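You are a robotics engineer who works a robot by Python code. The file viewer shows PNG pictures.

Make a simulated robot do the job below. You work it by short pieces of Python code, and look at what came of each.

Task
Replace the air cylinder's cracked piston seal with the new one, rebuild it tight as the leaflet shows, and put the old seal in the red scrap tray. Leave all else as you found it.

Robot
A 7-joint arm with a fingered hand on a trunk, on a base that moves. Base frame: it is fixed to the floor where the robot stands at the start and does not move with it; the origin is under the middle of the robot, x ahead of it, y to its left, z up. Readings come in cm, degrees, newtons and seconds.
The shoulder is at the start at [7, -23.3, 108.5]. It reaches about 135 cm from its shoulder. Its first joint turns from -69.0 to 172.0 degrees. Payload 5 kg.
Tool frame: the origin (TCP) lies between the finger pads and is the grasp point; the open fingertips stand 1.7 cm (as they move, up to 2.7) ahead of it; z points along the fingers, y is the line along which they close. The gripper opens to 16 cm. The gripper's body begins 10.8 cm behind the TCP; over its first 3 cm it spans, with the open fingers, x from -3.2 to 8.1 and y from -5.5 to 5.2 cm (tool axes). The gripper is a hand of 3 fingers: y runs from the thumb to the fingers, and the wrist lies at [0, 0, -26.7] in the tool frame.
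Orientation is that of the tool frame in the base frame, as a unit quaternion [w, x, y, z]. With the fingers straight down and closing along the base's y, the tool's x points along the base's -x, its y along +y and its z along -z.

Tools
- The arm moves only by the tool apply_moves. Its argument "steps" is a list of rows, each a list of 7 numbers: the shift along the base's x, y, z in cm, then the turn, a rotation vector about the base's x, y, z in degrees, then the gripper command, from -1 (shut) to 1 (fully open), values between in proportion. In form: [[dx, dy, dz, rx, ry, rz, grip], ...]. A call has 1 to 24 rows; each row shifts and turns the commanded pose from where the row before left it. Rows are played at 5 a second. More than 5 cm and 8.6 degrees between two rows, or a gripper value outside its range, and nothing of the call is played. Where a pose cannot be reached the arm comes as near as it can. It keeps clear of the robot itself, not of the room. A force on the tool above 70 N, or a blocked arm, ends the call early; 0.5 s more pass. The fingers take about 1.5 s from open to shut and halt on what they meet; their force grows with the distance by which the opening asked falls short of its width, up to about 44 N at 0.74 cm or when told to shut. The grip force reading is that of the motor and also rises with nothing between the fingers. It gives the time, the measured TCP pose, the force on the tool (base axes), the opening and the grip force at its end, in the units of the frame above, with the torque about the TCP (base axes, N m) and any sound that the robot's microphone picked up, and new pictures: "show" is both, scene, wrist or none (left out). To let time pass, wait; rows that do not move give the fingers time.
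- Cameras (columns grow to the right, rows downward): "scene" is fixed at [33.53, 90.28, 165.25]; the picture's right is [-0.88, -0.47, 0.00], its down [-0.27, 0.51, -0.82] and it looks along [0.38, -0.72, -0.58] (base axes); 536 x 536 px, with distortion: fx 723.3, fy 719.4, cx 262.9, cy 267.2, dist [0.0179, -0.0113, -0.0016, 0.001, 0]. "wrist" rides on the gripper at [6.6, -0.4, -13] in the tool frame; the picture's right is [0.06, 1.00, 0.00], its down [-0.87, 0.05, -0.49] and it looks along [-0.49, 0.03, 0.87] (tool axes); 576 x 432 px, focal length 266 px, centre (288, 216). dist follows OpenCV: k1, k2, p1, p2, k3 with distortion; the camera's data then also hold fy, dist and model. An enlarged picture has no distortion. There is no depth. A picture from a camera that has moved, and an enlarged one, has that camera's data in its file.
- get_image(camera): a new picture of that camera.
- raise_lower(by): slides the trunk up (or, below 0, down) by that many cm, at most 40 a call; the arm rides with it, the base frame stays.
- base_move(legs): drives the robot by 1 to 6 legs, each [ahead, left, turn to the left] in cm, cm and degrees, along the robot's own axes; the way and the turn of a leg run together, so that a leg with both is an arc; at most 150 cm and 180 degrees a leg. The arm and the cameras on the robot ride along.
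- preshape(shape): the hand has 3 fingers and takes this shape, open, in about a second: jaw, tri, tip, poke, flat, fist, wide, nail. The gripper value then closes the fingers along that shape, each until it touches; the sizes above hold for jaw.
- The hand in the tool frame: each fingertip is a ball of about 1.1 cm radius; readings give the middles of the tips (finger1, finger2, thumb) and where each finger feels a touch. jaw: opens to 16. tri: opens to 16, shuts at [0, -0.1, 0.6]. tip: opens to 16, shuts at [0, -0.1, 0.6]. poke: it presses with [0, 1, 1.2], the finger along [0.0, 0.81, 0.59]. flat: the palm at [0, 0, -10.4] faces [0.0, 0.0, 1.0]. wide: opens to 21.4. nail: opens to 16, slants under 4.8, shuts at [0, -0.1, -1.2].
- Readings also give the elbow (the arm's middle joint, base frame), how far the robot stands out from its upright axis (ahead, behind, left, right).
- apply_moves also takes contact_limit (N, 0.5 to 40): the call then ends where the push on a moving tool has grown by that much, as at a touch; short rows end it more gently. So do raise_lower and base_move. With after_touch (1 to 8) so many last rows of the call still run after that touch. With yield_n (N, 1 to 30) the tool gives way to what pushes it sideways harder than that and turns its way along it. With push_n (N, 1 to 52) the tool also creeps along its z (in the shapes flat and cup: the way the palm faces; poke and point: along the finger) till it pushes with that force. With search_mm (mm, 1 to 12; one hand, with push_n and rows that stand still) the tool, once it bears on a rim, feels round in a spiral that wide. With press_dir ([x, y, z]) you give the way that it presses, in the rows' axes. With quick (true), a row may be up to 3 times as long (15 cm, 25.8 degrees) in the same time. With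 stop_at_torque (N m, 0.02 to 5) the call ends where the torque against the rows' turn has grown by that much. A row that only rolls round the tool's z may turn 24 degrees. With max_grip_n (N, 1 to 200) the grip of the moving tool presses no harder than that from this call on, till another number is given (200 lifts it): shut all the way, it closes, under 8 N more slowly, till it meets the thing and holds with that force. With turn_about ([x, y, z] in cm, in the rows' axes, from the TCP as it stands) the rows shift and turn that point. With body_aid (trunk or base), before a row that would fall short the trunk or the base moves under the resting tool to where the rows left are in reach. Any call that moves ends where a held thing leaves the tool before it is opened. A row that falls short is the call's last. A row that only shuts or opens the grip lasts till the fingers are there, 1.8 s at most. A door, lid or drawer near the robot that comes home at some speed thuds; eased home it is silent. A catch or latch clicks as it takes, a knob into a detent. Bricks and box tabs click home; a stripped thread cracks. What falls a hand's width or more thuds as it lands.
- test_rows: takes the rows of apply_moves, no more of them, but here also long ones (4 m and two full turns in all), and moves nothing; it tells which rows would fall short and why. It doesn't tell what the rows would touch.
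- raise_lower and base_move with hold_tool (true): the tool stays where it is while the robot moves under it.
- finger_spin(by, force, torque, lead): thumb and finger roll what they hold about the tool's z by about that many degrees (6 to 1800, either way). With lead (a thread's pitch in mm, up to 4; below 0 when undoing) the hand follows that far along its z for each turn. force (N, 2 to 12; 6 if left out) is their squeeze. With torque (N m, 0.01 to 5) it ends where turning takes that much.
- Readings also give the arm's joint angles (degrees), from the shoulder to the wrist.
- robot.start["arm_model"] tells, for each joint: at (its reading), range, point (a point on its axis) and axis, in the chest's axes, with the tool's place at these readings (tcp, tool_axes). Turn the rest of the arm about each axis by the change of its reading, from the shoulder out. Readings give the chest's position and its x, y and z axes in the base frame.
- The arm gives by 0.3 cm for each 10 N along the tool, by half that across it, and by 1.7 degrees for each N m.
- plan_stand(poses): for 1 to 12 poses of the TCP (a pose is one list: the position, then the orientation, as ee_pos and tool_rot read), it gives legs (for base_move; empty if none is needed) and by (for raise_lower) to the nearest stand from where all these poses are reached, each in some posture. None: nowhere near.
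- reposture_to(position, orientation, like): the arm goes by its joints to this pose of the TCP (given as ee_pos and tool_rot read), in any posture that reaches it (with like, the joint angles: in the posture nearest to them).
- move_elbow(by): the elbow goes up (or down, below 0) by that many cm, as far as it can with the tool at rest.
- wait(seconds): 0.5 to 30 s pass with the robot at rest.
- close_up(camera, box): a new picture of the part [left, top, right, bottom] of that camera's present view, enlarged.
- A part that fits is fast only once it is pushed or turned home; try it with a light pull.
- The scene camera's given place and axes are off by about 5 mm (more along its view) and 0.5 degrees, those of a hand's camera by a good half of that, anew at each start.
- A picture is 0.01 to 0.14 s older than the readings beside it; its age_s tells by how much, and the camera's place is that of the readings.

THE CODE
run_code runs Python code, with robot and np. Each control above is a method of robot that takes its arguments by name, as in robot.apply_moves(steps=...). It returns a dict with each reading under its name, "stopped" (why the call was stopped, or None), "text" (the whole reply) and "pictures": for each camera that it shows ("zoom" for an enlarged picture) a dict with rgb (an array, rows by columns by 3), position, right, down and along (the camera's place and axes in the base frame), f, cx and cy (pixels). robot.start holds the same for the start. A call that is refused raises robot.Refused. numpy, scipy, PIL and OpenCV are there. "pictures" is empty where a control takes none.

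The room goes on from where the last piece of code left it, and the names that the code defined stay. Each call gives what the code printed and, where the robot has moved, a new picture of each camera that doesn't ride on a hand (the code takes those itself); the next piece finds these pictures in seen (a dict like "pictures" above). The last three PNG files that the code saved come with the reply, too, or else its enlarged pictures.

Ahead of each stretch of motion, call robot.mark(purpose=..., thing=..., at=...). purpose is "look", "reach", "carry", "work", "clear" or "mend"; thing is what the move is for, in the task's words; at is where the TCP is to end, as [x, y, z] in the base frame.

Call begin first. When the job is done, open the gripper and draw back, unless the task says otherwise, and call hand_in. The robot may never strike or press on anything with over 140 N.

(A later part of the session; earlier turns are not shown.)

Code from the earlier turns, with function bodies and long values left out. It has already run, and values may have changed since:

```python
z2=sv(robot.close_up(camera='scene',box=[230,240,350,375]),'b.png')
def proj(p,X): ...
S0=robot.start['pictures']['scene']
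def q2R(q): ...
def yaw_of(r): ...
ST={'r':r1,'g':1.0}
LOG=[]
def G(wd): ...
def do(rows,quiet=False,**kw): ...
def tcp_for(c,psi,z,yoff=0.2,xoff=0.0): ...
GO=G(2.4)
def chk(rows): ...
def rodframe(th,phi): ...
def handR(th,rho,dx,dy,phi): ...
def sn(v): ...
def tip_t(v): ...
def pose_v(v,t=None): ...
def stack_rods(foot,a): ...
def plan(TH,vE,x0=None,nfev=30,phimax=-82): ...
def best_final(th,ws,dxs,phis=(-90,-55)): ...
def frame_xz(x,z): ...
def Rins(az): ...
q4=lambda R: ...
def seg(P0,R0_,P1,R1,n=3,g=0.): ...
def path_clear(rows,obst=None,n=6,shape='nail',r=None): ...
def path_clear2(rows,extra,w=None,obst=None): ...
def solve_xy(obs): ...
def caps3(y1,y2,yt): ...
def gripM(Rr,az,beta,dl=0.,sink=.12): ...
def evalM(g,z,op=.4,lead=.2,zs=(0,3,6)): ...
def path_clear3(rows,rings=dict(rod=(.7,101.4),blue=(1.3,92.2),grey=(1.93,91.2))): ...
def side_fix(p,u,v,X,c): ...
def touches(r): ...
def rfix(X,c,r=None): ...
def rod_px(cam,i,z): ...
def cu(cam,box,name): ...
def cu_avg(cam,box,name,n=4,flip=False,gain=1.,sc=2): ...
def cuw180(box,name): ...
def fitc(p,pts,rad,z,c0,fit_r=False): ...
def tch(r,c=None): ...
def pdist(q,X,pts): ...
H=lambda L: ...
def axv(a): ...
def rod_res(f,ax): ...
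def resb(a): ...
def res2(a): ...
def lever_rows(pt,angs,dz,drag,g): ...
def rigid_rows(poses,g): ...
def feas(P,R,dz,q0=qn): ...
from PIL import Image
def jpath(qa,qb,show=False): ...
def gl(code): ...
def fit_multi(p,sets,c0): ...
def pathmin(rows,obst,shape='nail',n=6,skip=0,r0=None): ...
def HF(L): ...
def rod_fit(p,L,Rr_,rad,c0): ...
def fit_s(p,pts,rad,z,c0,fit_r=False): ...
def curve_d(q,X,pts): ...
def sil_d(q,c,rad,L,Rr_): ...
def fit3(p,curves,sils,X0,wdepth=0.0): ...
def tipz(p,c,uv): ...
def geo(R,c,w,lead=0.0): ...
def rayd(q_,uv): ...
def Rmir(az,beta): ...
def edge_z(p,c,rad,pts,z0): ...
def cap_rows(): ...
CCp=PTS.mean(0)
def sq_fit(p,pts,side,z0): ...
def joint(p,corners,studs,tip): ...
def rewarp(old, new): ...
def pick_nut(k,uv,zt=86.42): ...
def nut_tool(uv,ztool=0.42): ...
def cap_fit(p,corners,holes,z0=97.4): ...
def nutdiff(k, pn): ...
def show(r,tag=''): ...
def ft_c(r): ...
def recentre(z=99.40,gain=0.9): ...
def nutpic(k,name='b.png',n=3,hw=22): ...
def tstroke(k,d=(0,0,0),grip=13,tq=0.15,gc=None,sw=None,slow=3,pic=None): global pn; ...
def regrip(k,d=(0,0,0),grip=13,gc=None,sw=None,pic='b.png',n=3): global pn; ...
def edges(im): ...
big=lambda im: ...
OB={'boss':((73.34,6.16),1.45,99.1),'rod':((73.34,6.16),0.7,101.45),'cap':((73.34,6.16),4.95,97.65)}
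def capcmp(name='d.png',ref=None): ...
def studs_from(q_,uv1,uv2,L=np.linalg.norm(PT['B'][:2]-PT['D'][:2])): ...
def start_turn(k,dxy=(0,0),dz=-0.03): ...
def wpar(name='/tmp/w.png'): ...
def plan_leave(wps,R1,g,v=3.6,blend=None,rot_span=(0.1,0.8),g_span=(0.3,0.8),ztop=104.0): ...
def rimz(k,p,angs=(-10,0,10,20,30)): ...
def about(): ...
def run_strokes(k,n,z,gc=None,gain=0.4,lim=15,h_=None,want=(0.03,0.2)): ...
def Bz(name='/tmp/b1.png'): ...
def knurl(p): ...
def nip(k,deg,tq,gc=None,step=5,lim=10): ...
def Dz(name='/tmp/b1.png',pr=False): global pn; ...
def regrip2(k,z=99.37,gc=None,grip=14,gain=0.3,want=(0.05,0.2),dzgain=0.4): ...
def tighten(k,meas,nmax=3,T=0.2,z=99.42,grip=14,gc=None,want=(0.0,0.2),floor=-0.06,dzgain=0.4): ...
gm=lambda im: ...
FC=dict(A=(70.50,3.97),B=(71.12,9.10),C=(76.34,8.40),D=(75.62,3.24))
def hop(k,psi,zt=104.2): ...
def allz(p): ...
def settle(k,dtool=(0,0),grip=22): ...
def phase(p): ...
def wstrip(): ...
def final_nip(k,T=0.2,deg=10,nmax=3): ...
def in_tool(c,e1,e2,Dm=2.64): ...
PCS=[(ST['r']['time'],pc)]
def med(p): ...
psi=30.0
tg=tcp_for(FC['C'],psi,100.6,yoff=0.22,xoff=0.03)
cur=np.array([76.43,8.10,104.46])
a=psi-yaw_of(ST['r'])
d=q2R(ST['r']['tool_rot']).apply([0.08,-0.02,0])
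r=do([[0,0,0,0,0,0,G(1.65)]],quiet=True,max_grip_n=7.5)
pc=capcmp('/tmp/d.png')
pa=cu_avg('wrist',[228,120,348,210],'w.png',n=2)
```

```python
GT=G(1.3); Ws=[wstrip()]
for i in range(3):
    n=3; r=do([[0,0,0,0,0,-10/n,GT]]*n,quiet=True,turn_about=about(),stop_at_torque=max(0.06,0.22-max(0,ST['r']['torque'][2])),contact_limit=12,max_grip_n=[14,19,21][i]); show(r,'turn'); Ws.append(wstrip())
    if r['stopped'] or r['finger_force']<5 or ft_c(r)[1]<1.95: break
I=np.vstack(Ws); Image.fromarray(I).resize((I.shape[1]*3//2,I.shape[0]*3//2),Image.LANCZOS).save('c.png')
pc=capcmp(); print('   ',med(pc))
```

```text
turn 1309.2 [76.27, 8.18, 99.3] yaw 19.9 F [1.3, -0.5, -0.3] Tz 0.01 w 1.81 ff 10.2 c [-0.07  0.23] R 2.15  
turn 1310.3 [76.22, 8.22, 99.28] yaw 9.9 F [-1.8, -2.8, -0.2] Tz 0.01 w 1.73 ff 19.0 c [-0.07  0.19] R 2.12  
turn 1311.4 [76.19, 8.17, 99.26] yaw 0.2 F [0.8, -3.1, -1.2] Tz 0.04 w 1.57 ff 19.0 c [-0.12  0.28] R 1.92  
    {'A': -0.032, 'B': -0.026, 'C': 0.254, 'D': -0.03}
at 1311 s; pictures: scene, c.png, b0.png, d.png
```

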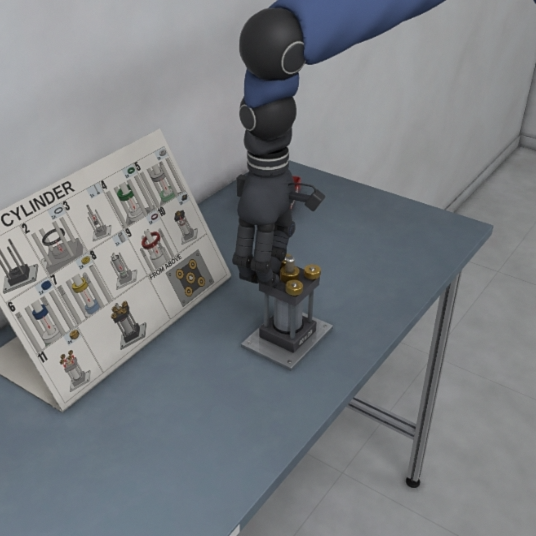

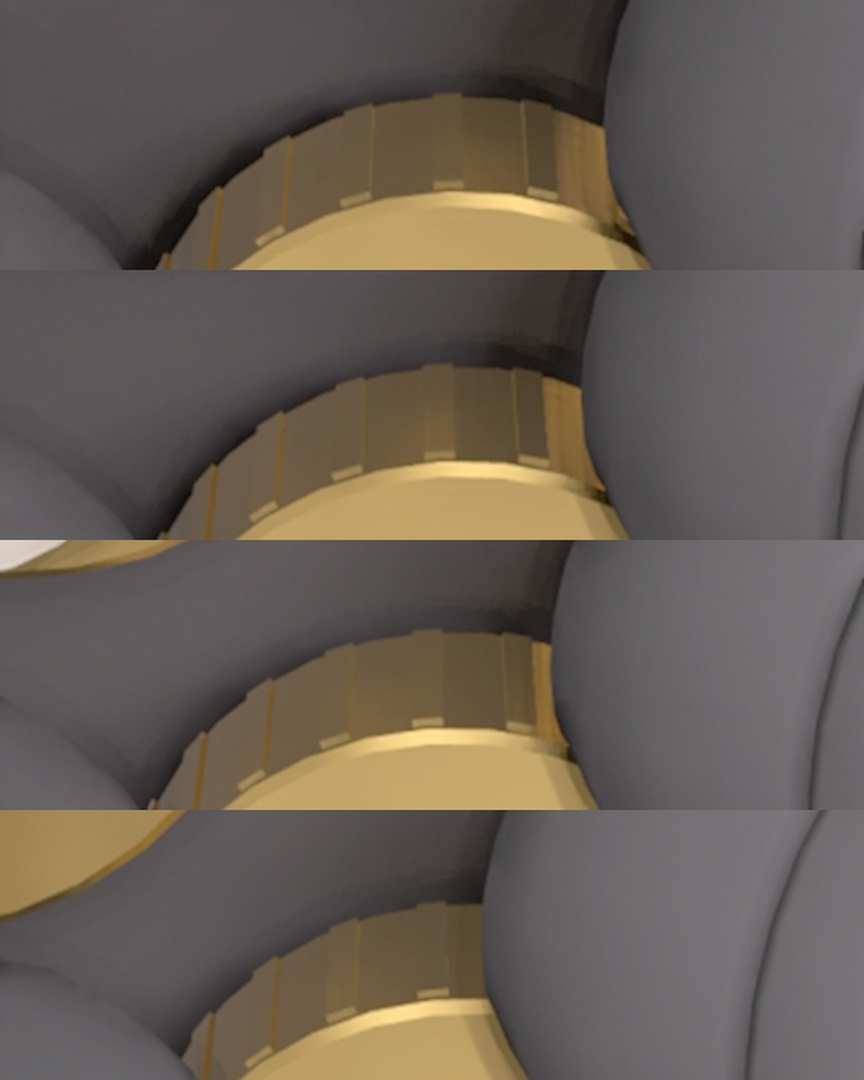

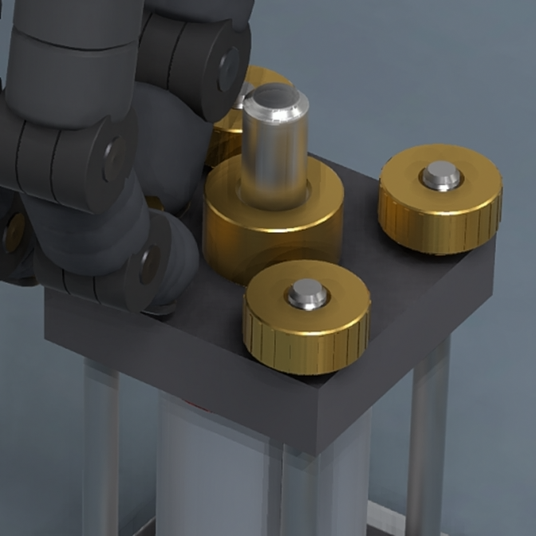

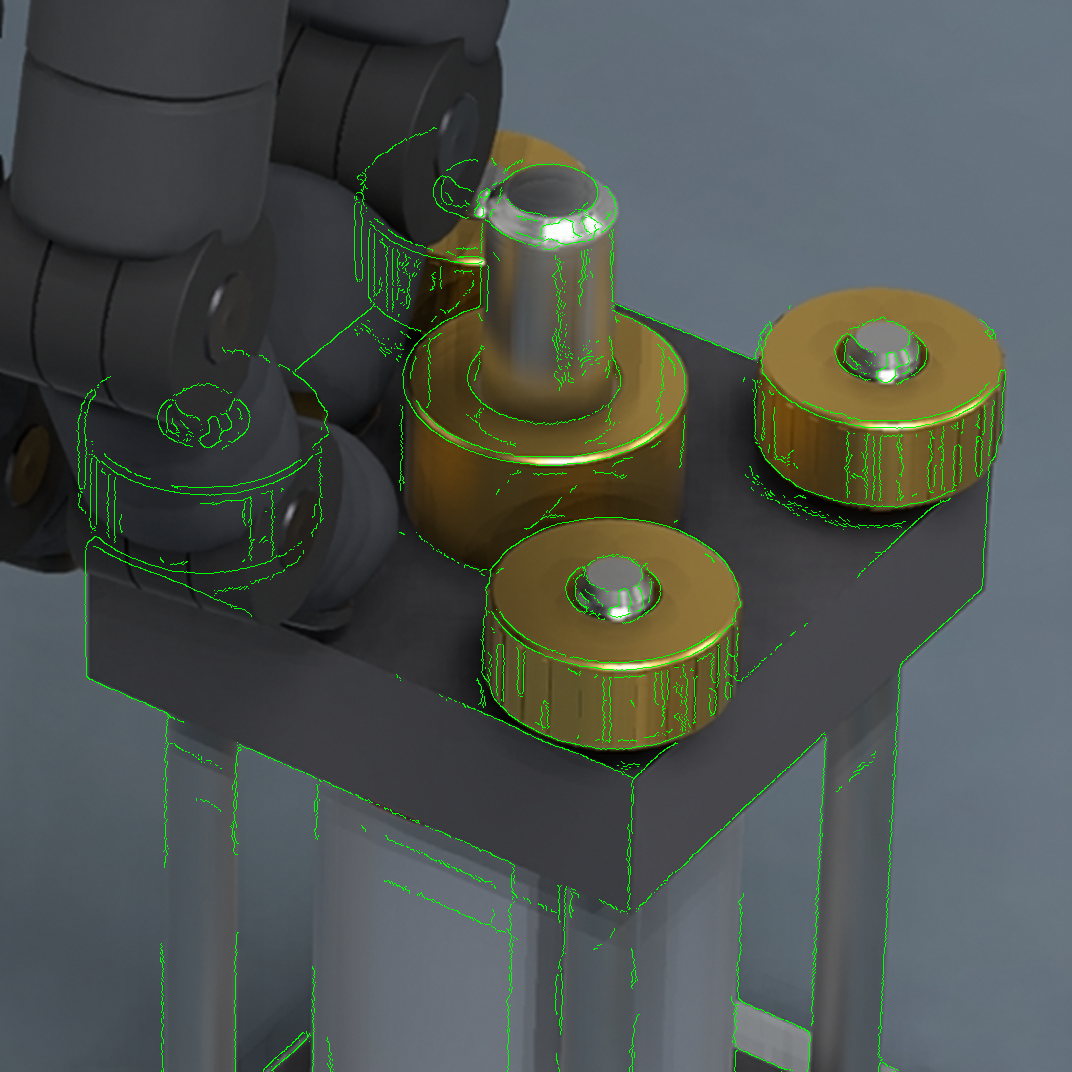

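```python
def gentle_stroke(k,forces=(13,16,18,18),deg=9.5):
    global pc
    r=regrip2(k,z=99.36,grip=7.5,gc=G(1.65),want=(0.02,0.22),gain=0.4,dzgain=0.4)
    if r['stopped'] or ft_c(r)[1]<2.0: return
    Ws=[wstrip()]
    for F in forces:
        n=3; r=do([[0,0,0,0,0,-deg/n,GT]]*n,quiet=True,turn_about=about(),stop_at_torque=max(0.06,0.22-max(0,ST['r']['torque'][2])),contact_limit=12,max_grip_n=F); show(r,'turn'); Ws.append(wstrip())
        if r['stopped'] or r['finger_force']<5 or ft_c(r)[1]<1.95 or (r['torque'][2]>0.13 and LOG[-2]['torque'][2]>0.11): break
    I=np.vstack(Ws); Image.fromarray(I).resize((I.shape[1]*3//2,I.shape[0]*3//2),Image.LANCZOS).save('c.png')
    pc=capcmp(); print('   ',med(pc))
gentle_stroke('C')
```

```text
grip 1312.9 [76.5, 8.11, 99.37] yaw 37.4 F [0.7, -0.3, -0.3] Tz -0.03 w 2.1 ff 4.3 c [-0.07  0.15] R 2.27  
turn 1314.0 [76.37, 8.15, 99.47] yaw 28.0 F [-0.5, -2.8, 0.6] Tz 0.09 w 1.76 ff 12.5 c [-0.03  0.23] R 2.12  
turn 1315.7 [76.26, 8.15, 99.32] yaw 18.9 F [-1.2, -2.1, 1.1] Tz 0.17 w 1.7 ff 15.9 c [-0.18  0.21] R 2.11 stopped in row 3: the torque grew by the amou 
    {'A': -0.04, 'B': -0.03, 'C': 0.216, 'D': -0.036}
at 1316 s; pictures: scene, c.png, b0.png, d.png
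```

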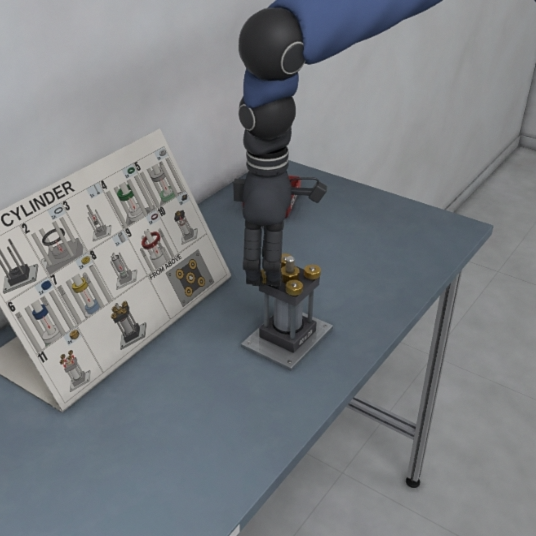

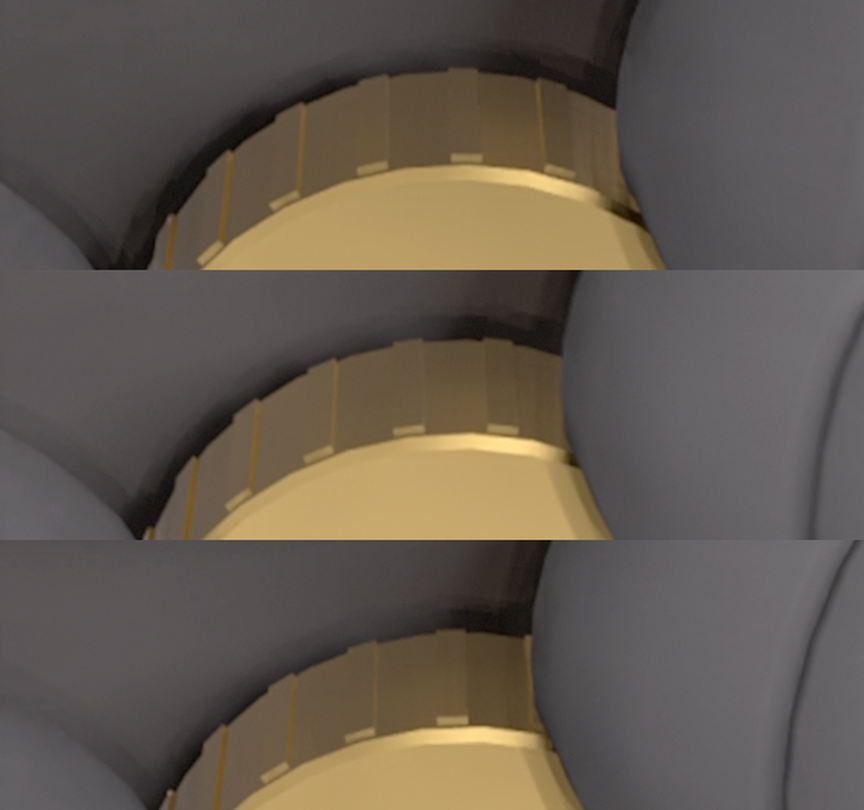

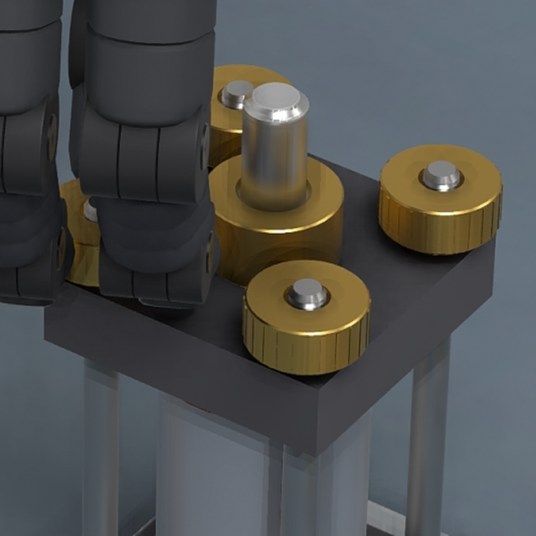

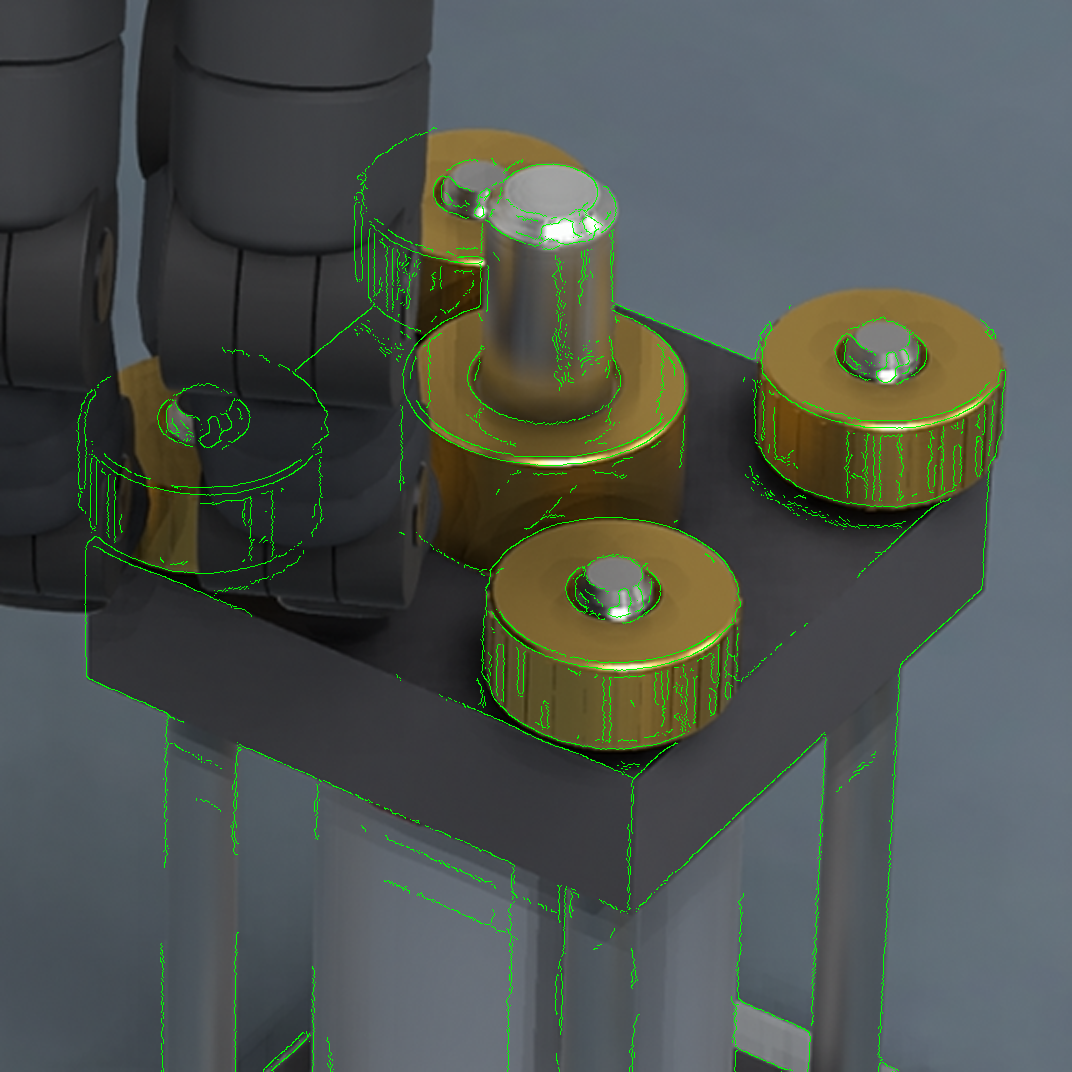

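```python
p0=np.array(ST['r']['ee_pos'])
end=[68.0,-4.0,116.0]
rows=plan_leave([[p0[0]-1,p0[1]-1.5,112.0],end],None,G(7.0),v=3.6,blend=[1.5,4],g_span=(0.3,1.0),ztop=106)
print(len(rows),chk(rows),pathmin(rows,OB,shape='tip',skip=3))
robot.mark(purpose="clear",thing="air cylinder",at=end)
r=do(rows)
pc=capcmp(); PCS.append((r['time'],pc)); print(allz(pc))
for k_ in 'ACD': o=nutdiff(k_,pc); print(k_,'far edge',np.round(o[1]-o[0],3))
```

```text
would fall short: row 12 (row 12: joint 3, 5 at its end (1 is at the shoulder); short by 1.8 cm and 0.0 degrees; another posture of the arm reaches the last pose; with body_aid the robot looks for a place from which the rows are in reach)
fingertips at the last pose, as now bent (base frame): [[66.1, -3.1, 115.6], [68.8, -1.8, 115.4], [68.6, -5.8, 115.7]]
12 False nutC=1.54@3(f2n) nutD=1.73@3(tn) nutB=1.85@3(f1n) rod=1.88@3(td) studC=2.00@3(f2n) C=2.01@3(f2n)
time=1318.8 ee_pos=[69.12, -2.69, 115.48] force=[0.4, -0.8, 0.5] torque=[-0.01, -0.02, 0.01] gripper_width=6.42 finger_force=0.0 fingertips=[[1.47, 4.24, 0.58], [-1.5, 4.31, 0.66], [0.0, -4.48, 0.52]] yaw=18.8 tilt= [-0.3, -0.1] q= [156.0, 66.0, -146.0, 126.0, -84.0, 23.0, 38.0] STOP= None {'out of reach, approached as far as the arm can': 'row 11 (row 11: joint 3, 5 at its end (1 is at the shoulder); short by 0.4 cm and 0.0 degrees)', "joints allow a turn about the tool's z of": [130.0, -200.0]}
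{'A': [-0.022, -0.02, -0.022, -0.022, -0.026], 'B': [-0.02, -0.016, -0.018, -0.02, -0.02], 'C': [-0.016, -0.018, -0.018, -0.014, -0.018], 'D': [-0.024, -0.022, -0.022]}
A far edge [-0.012 -0.01  -0.016 -0.014 -0.008 -0.01  -0.01  -0.022 -0.022]
C far edge [-0.004  0.    -0.002 -0.016 -0.01  -0.018 -0.004 -0.004  0.   ]
D far edge [-0.012 -0.01  -0.016 -0.008 -0.004 -0.002 -0.01  -0.02  -0.02 ]
at 1319 s; pictures: scene, b0.png, d.png
```

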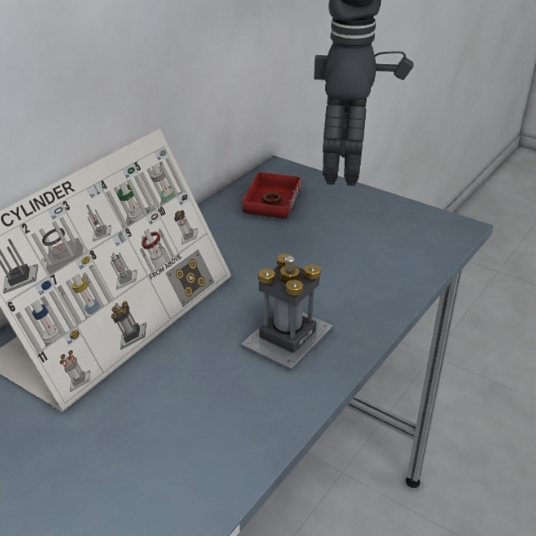

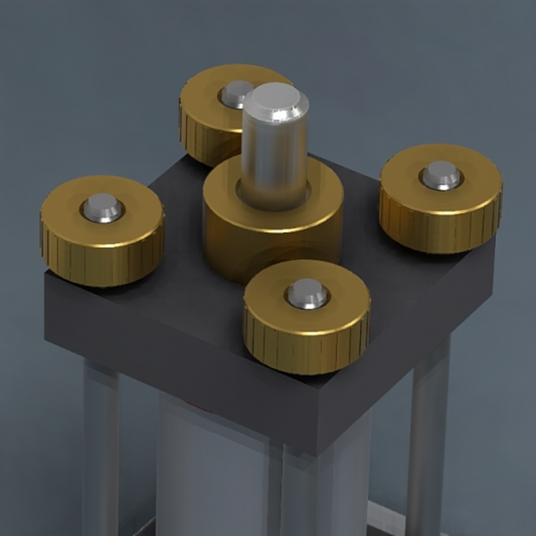

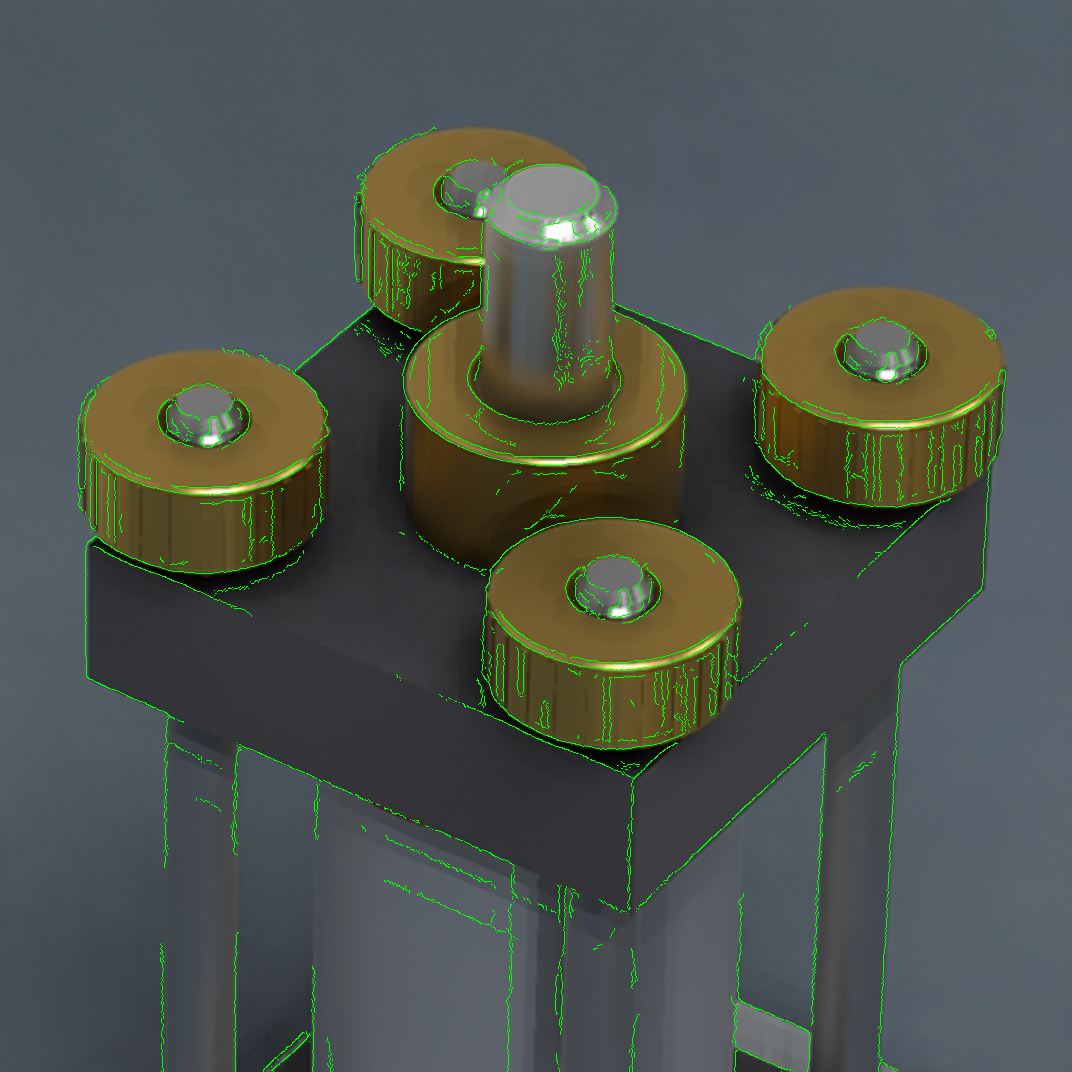

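```python
r=robot.wait(seconds=3); ST['r']=r; print(r.get('heard'),r['force'])
pc=capcmp('/tmp/d.png'); print(med(pc))
now=robot.get_image(camera='scene')['pictures']['scene']['rgb']; st=robot.start['pictures']['scene']['rgb']
Image.fromarray(np.hstack([st,now])).resize((1608,804),Image.LANCZOS).save('a.png')
c=proj(S0,[*CCp,93])[0]
pz=cu_avg('scene',[int(c[0])-62,int(c[1])-62,int(c[0])+62,int(c[1])+62],'/tmp/z.png',n=4,sc=1)
pt=cu_avg('scene',[235,160,310,235],'/tmp/t.png',n=4,sc=1)
I=np.hstack([gm(rewarp(z2,pz)),gm(pz['rgb']),gm(pt['rgb'])]); Image.fromarray(I).save('c.png')
w=robot.get_image(camera='wrist')['pictures']['wrist']['rgb']; Image.fromarray(w).resize((1152,864),Image.LANCZOS).save('w.png')
```

```text
None [-0.9, 0.0, -0.2]
{'A': -0.022, 'B': -0.02, 'C': -0.018, 'D': -0.022}
at 1322 s; pictures: scene, t.png, c.png, w.png
```

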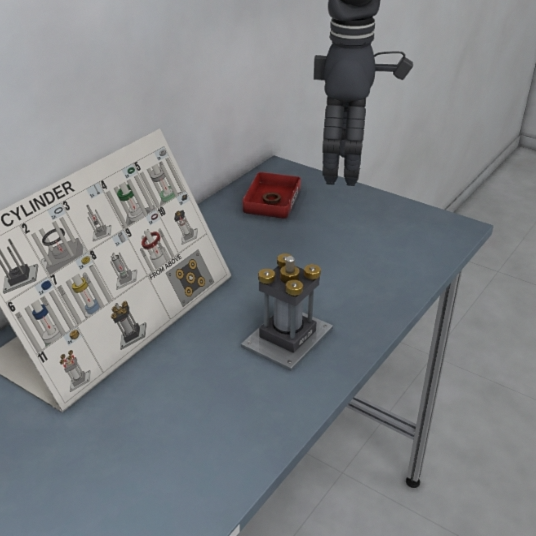

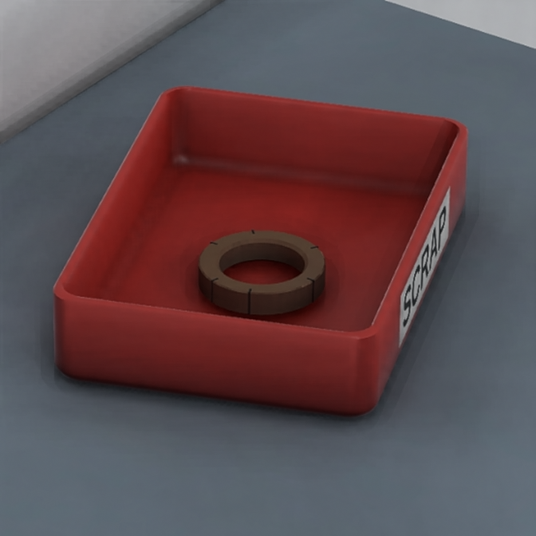

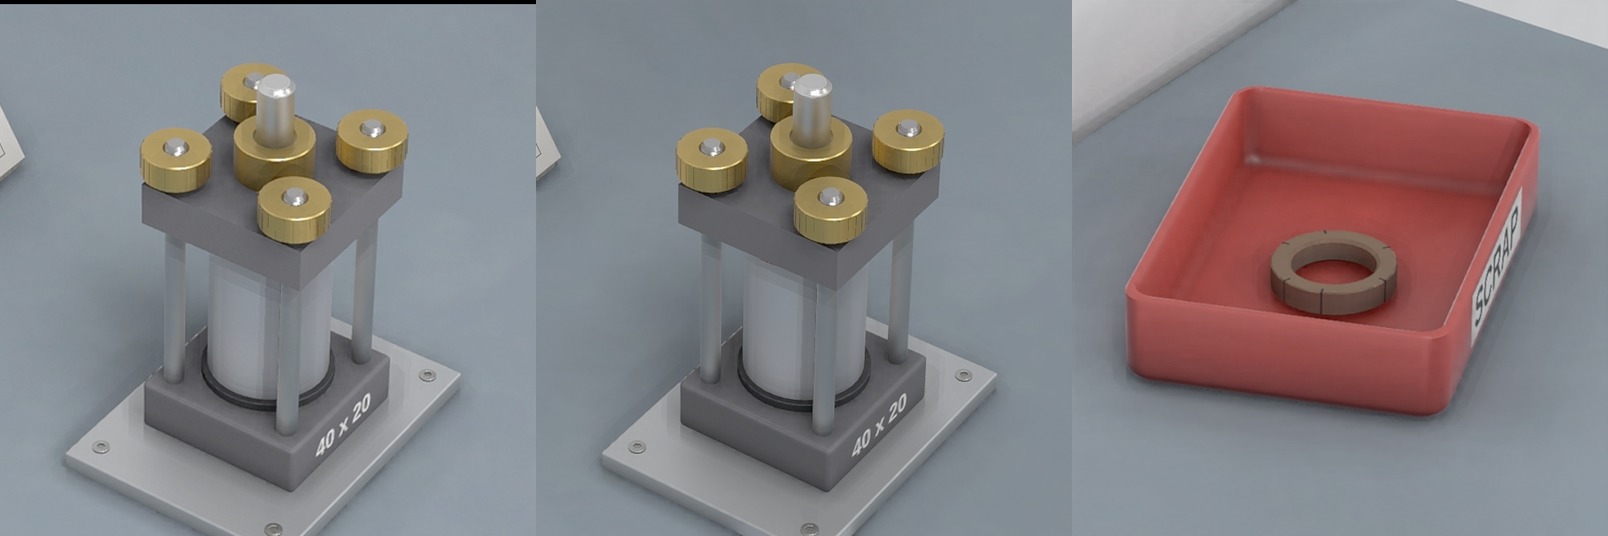

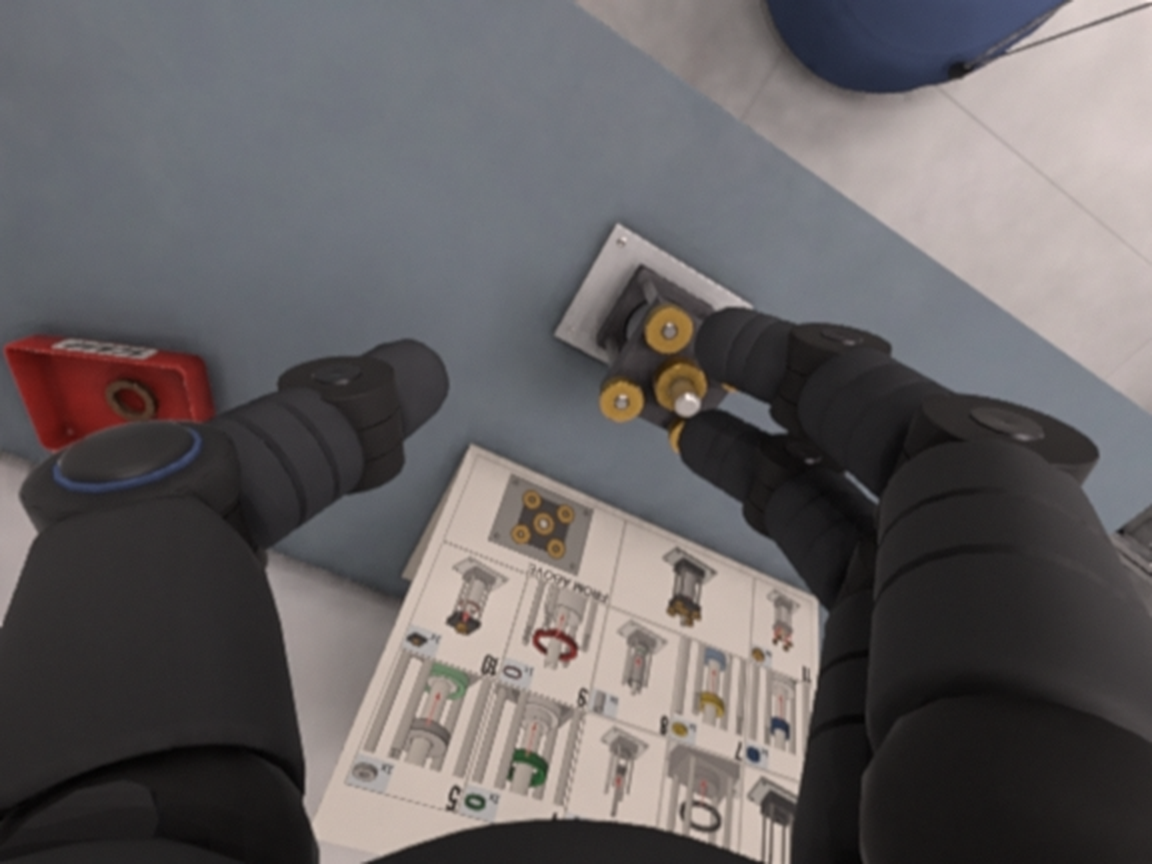

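View /workdir/runs/start0/a.png

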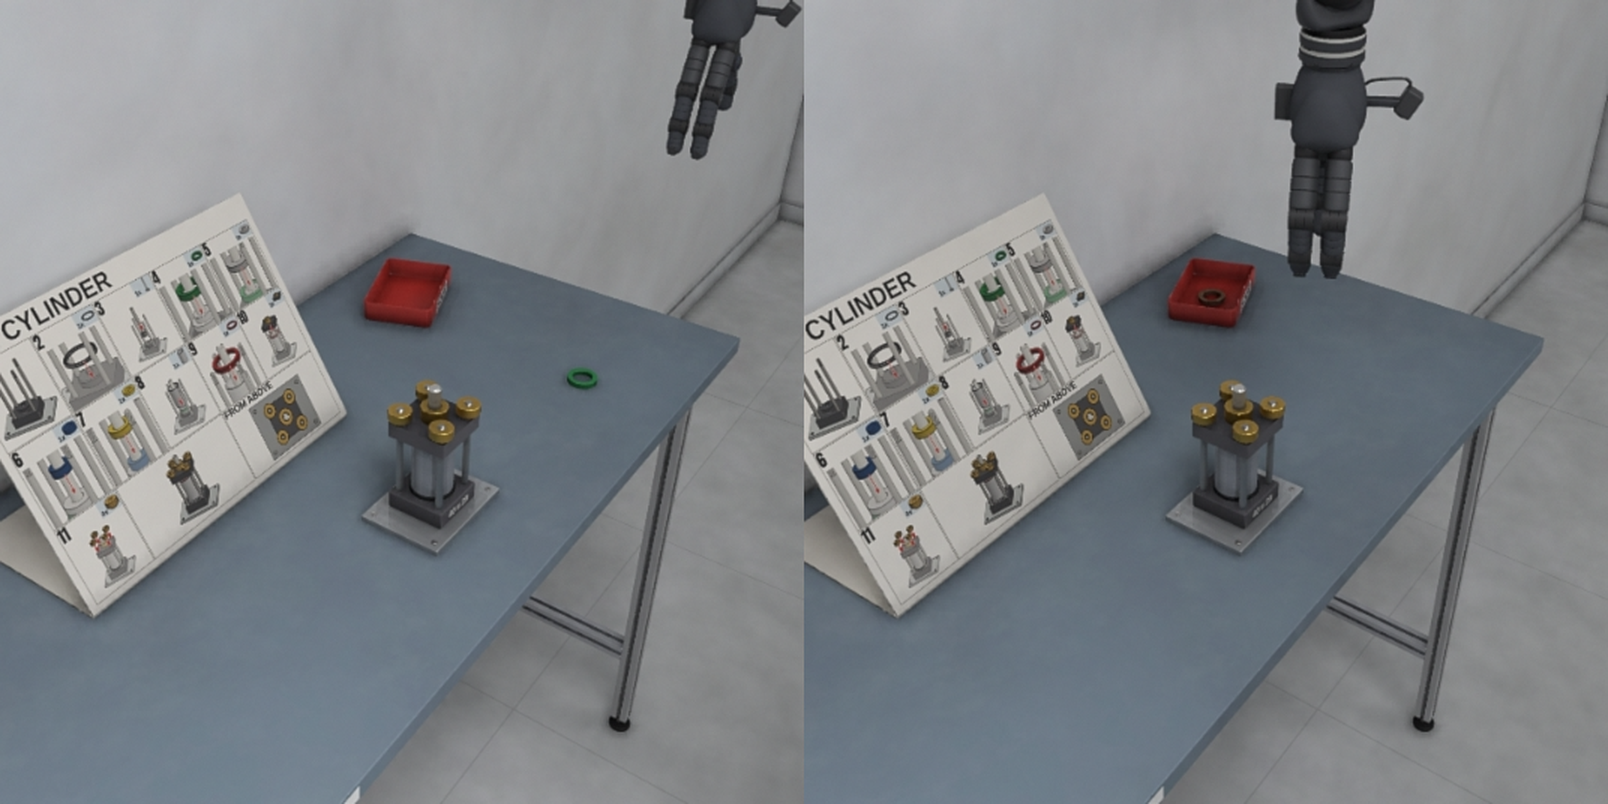

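Request:
hand_in()

```text
Handed in.
```

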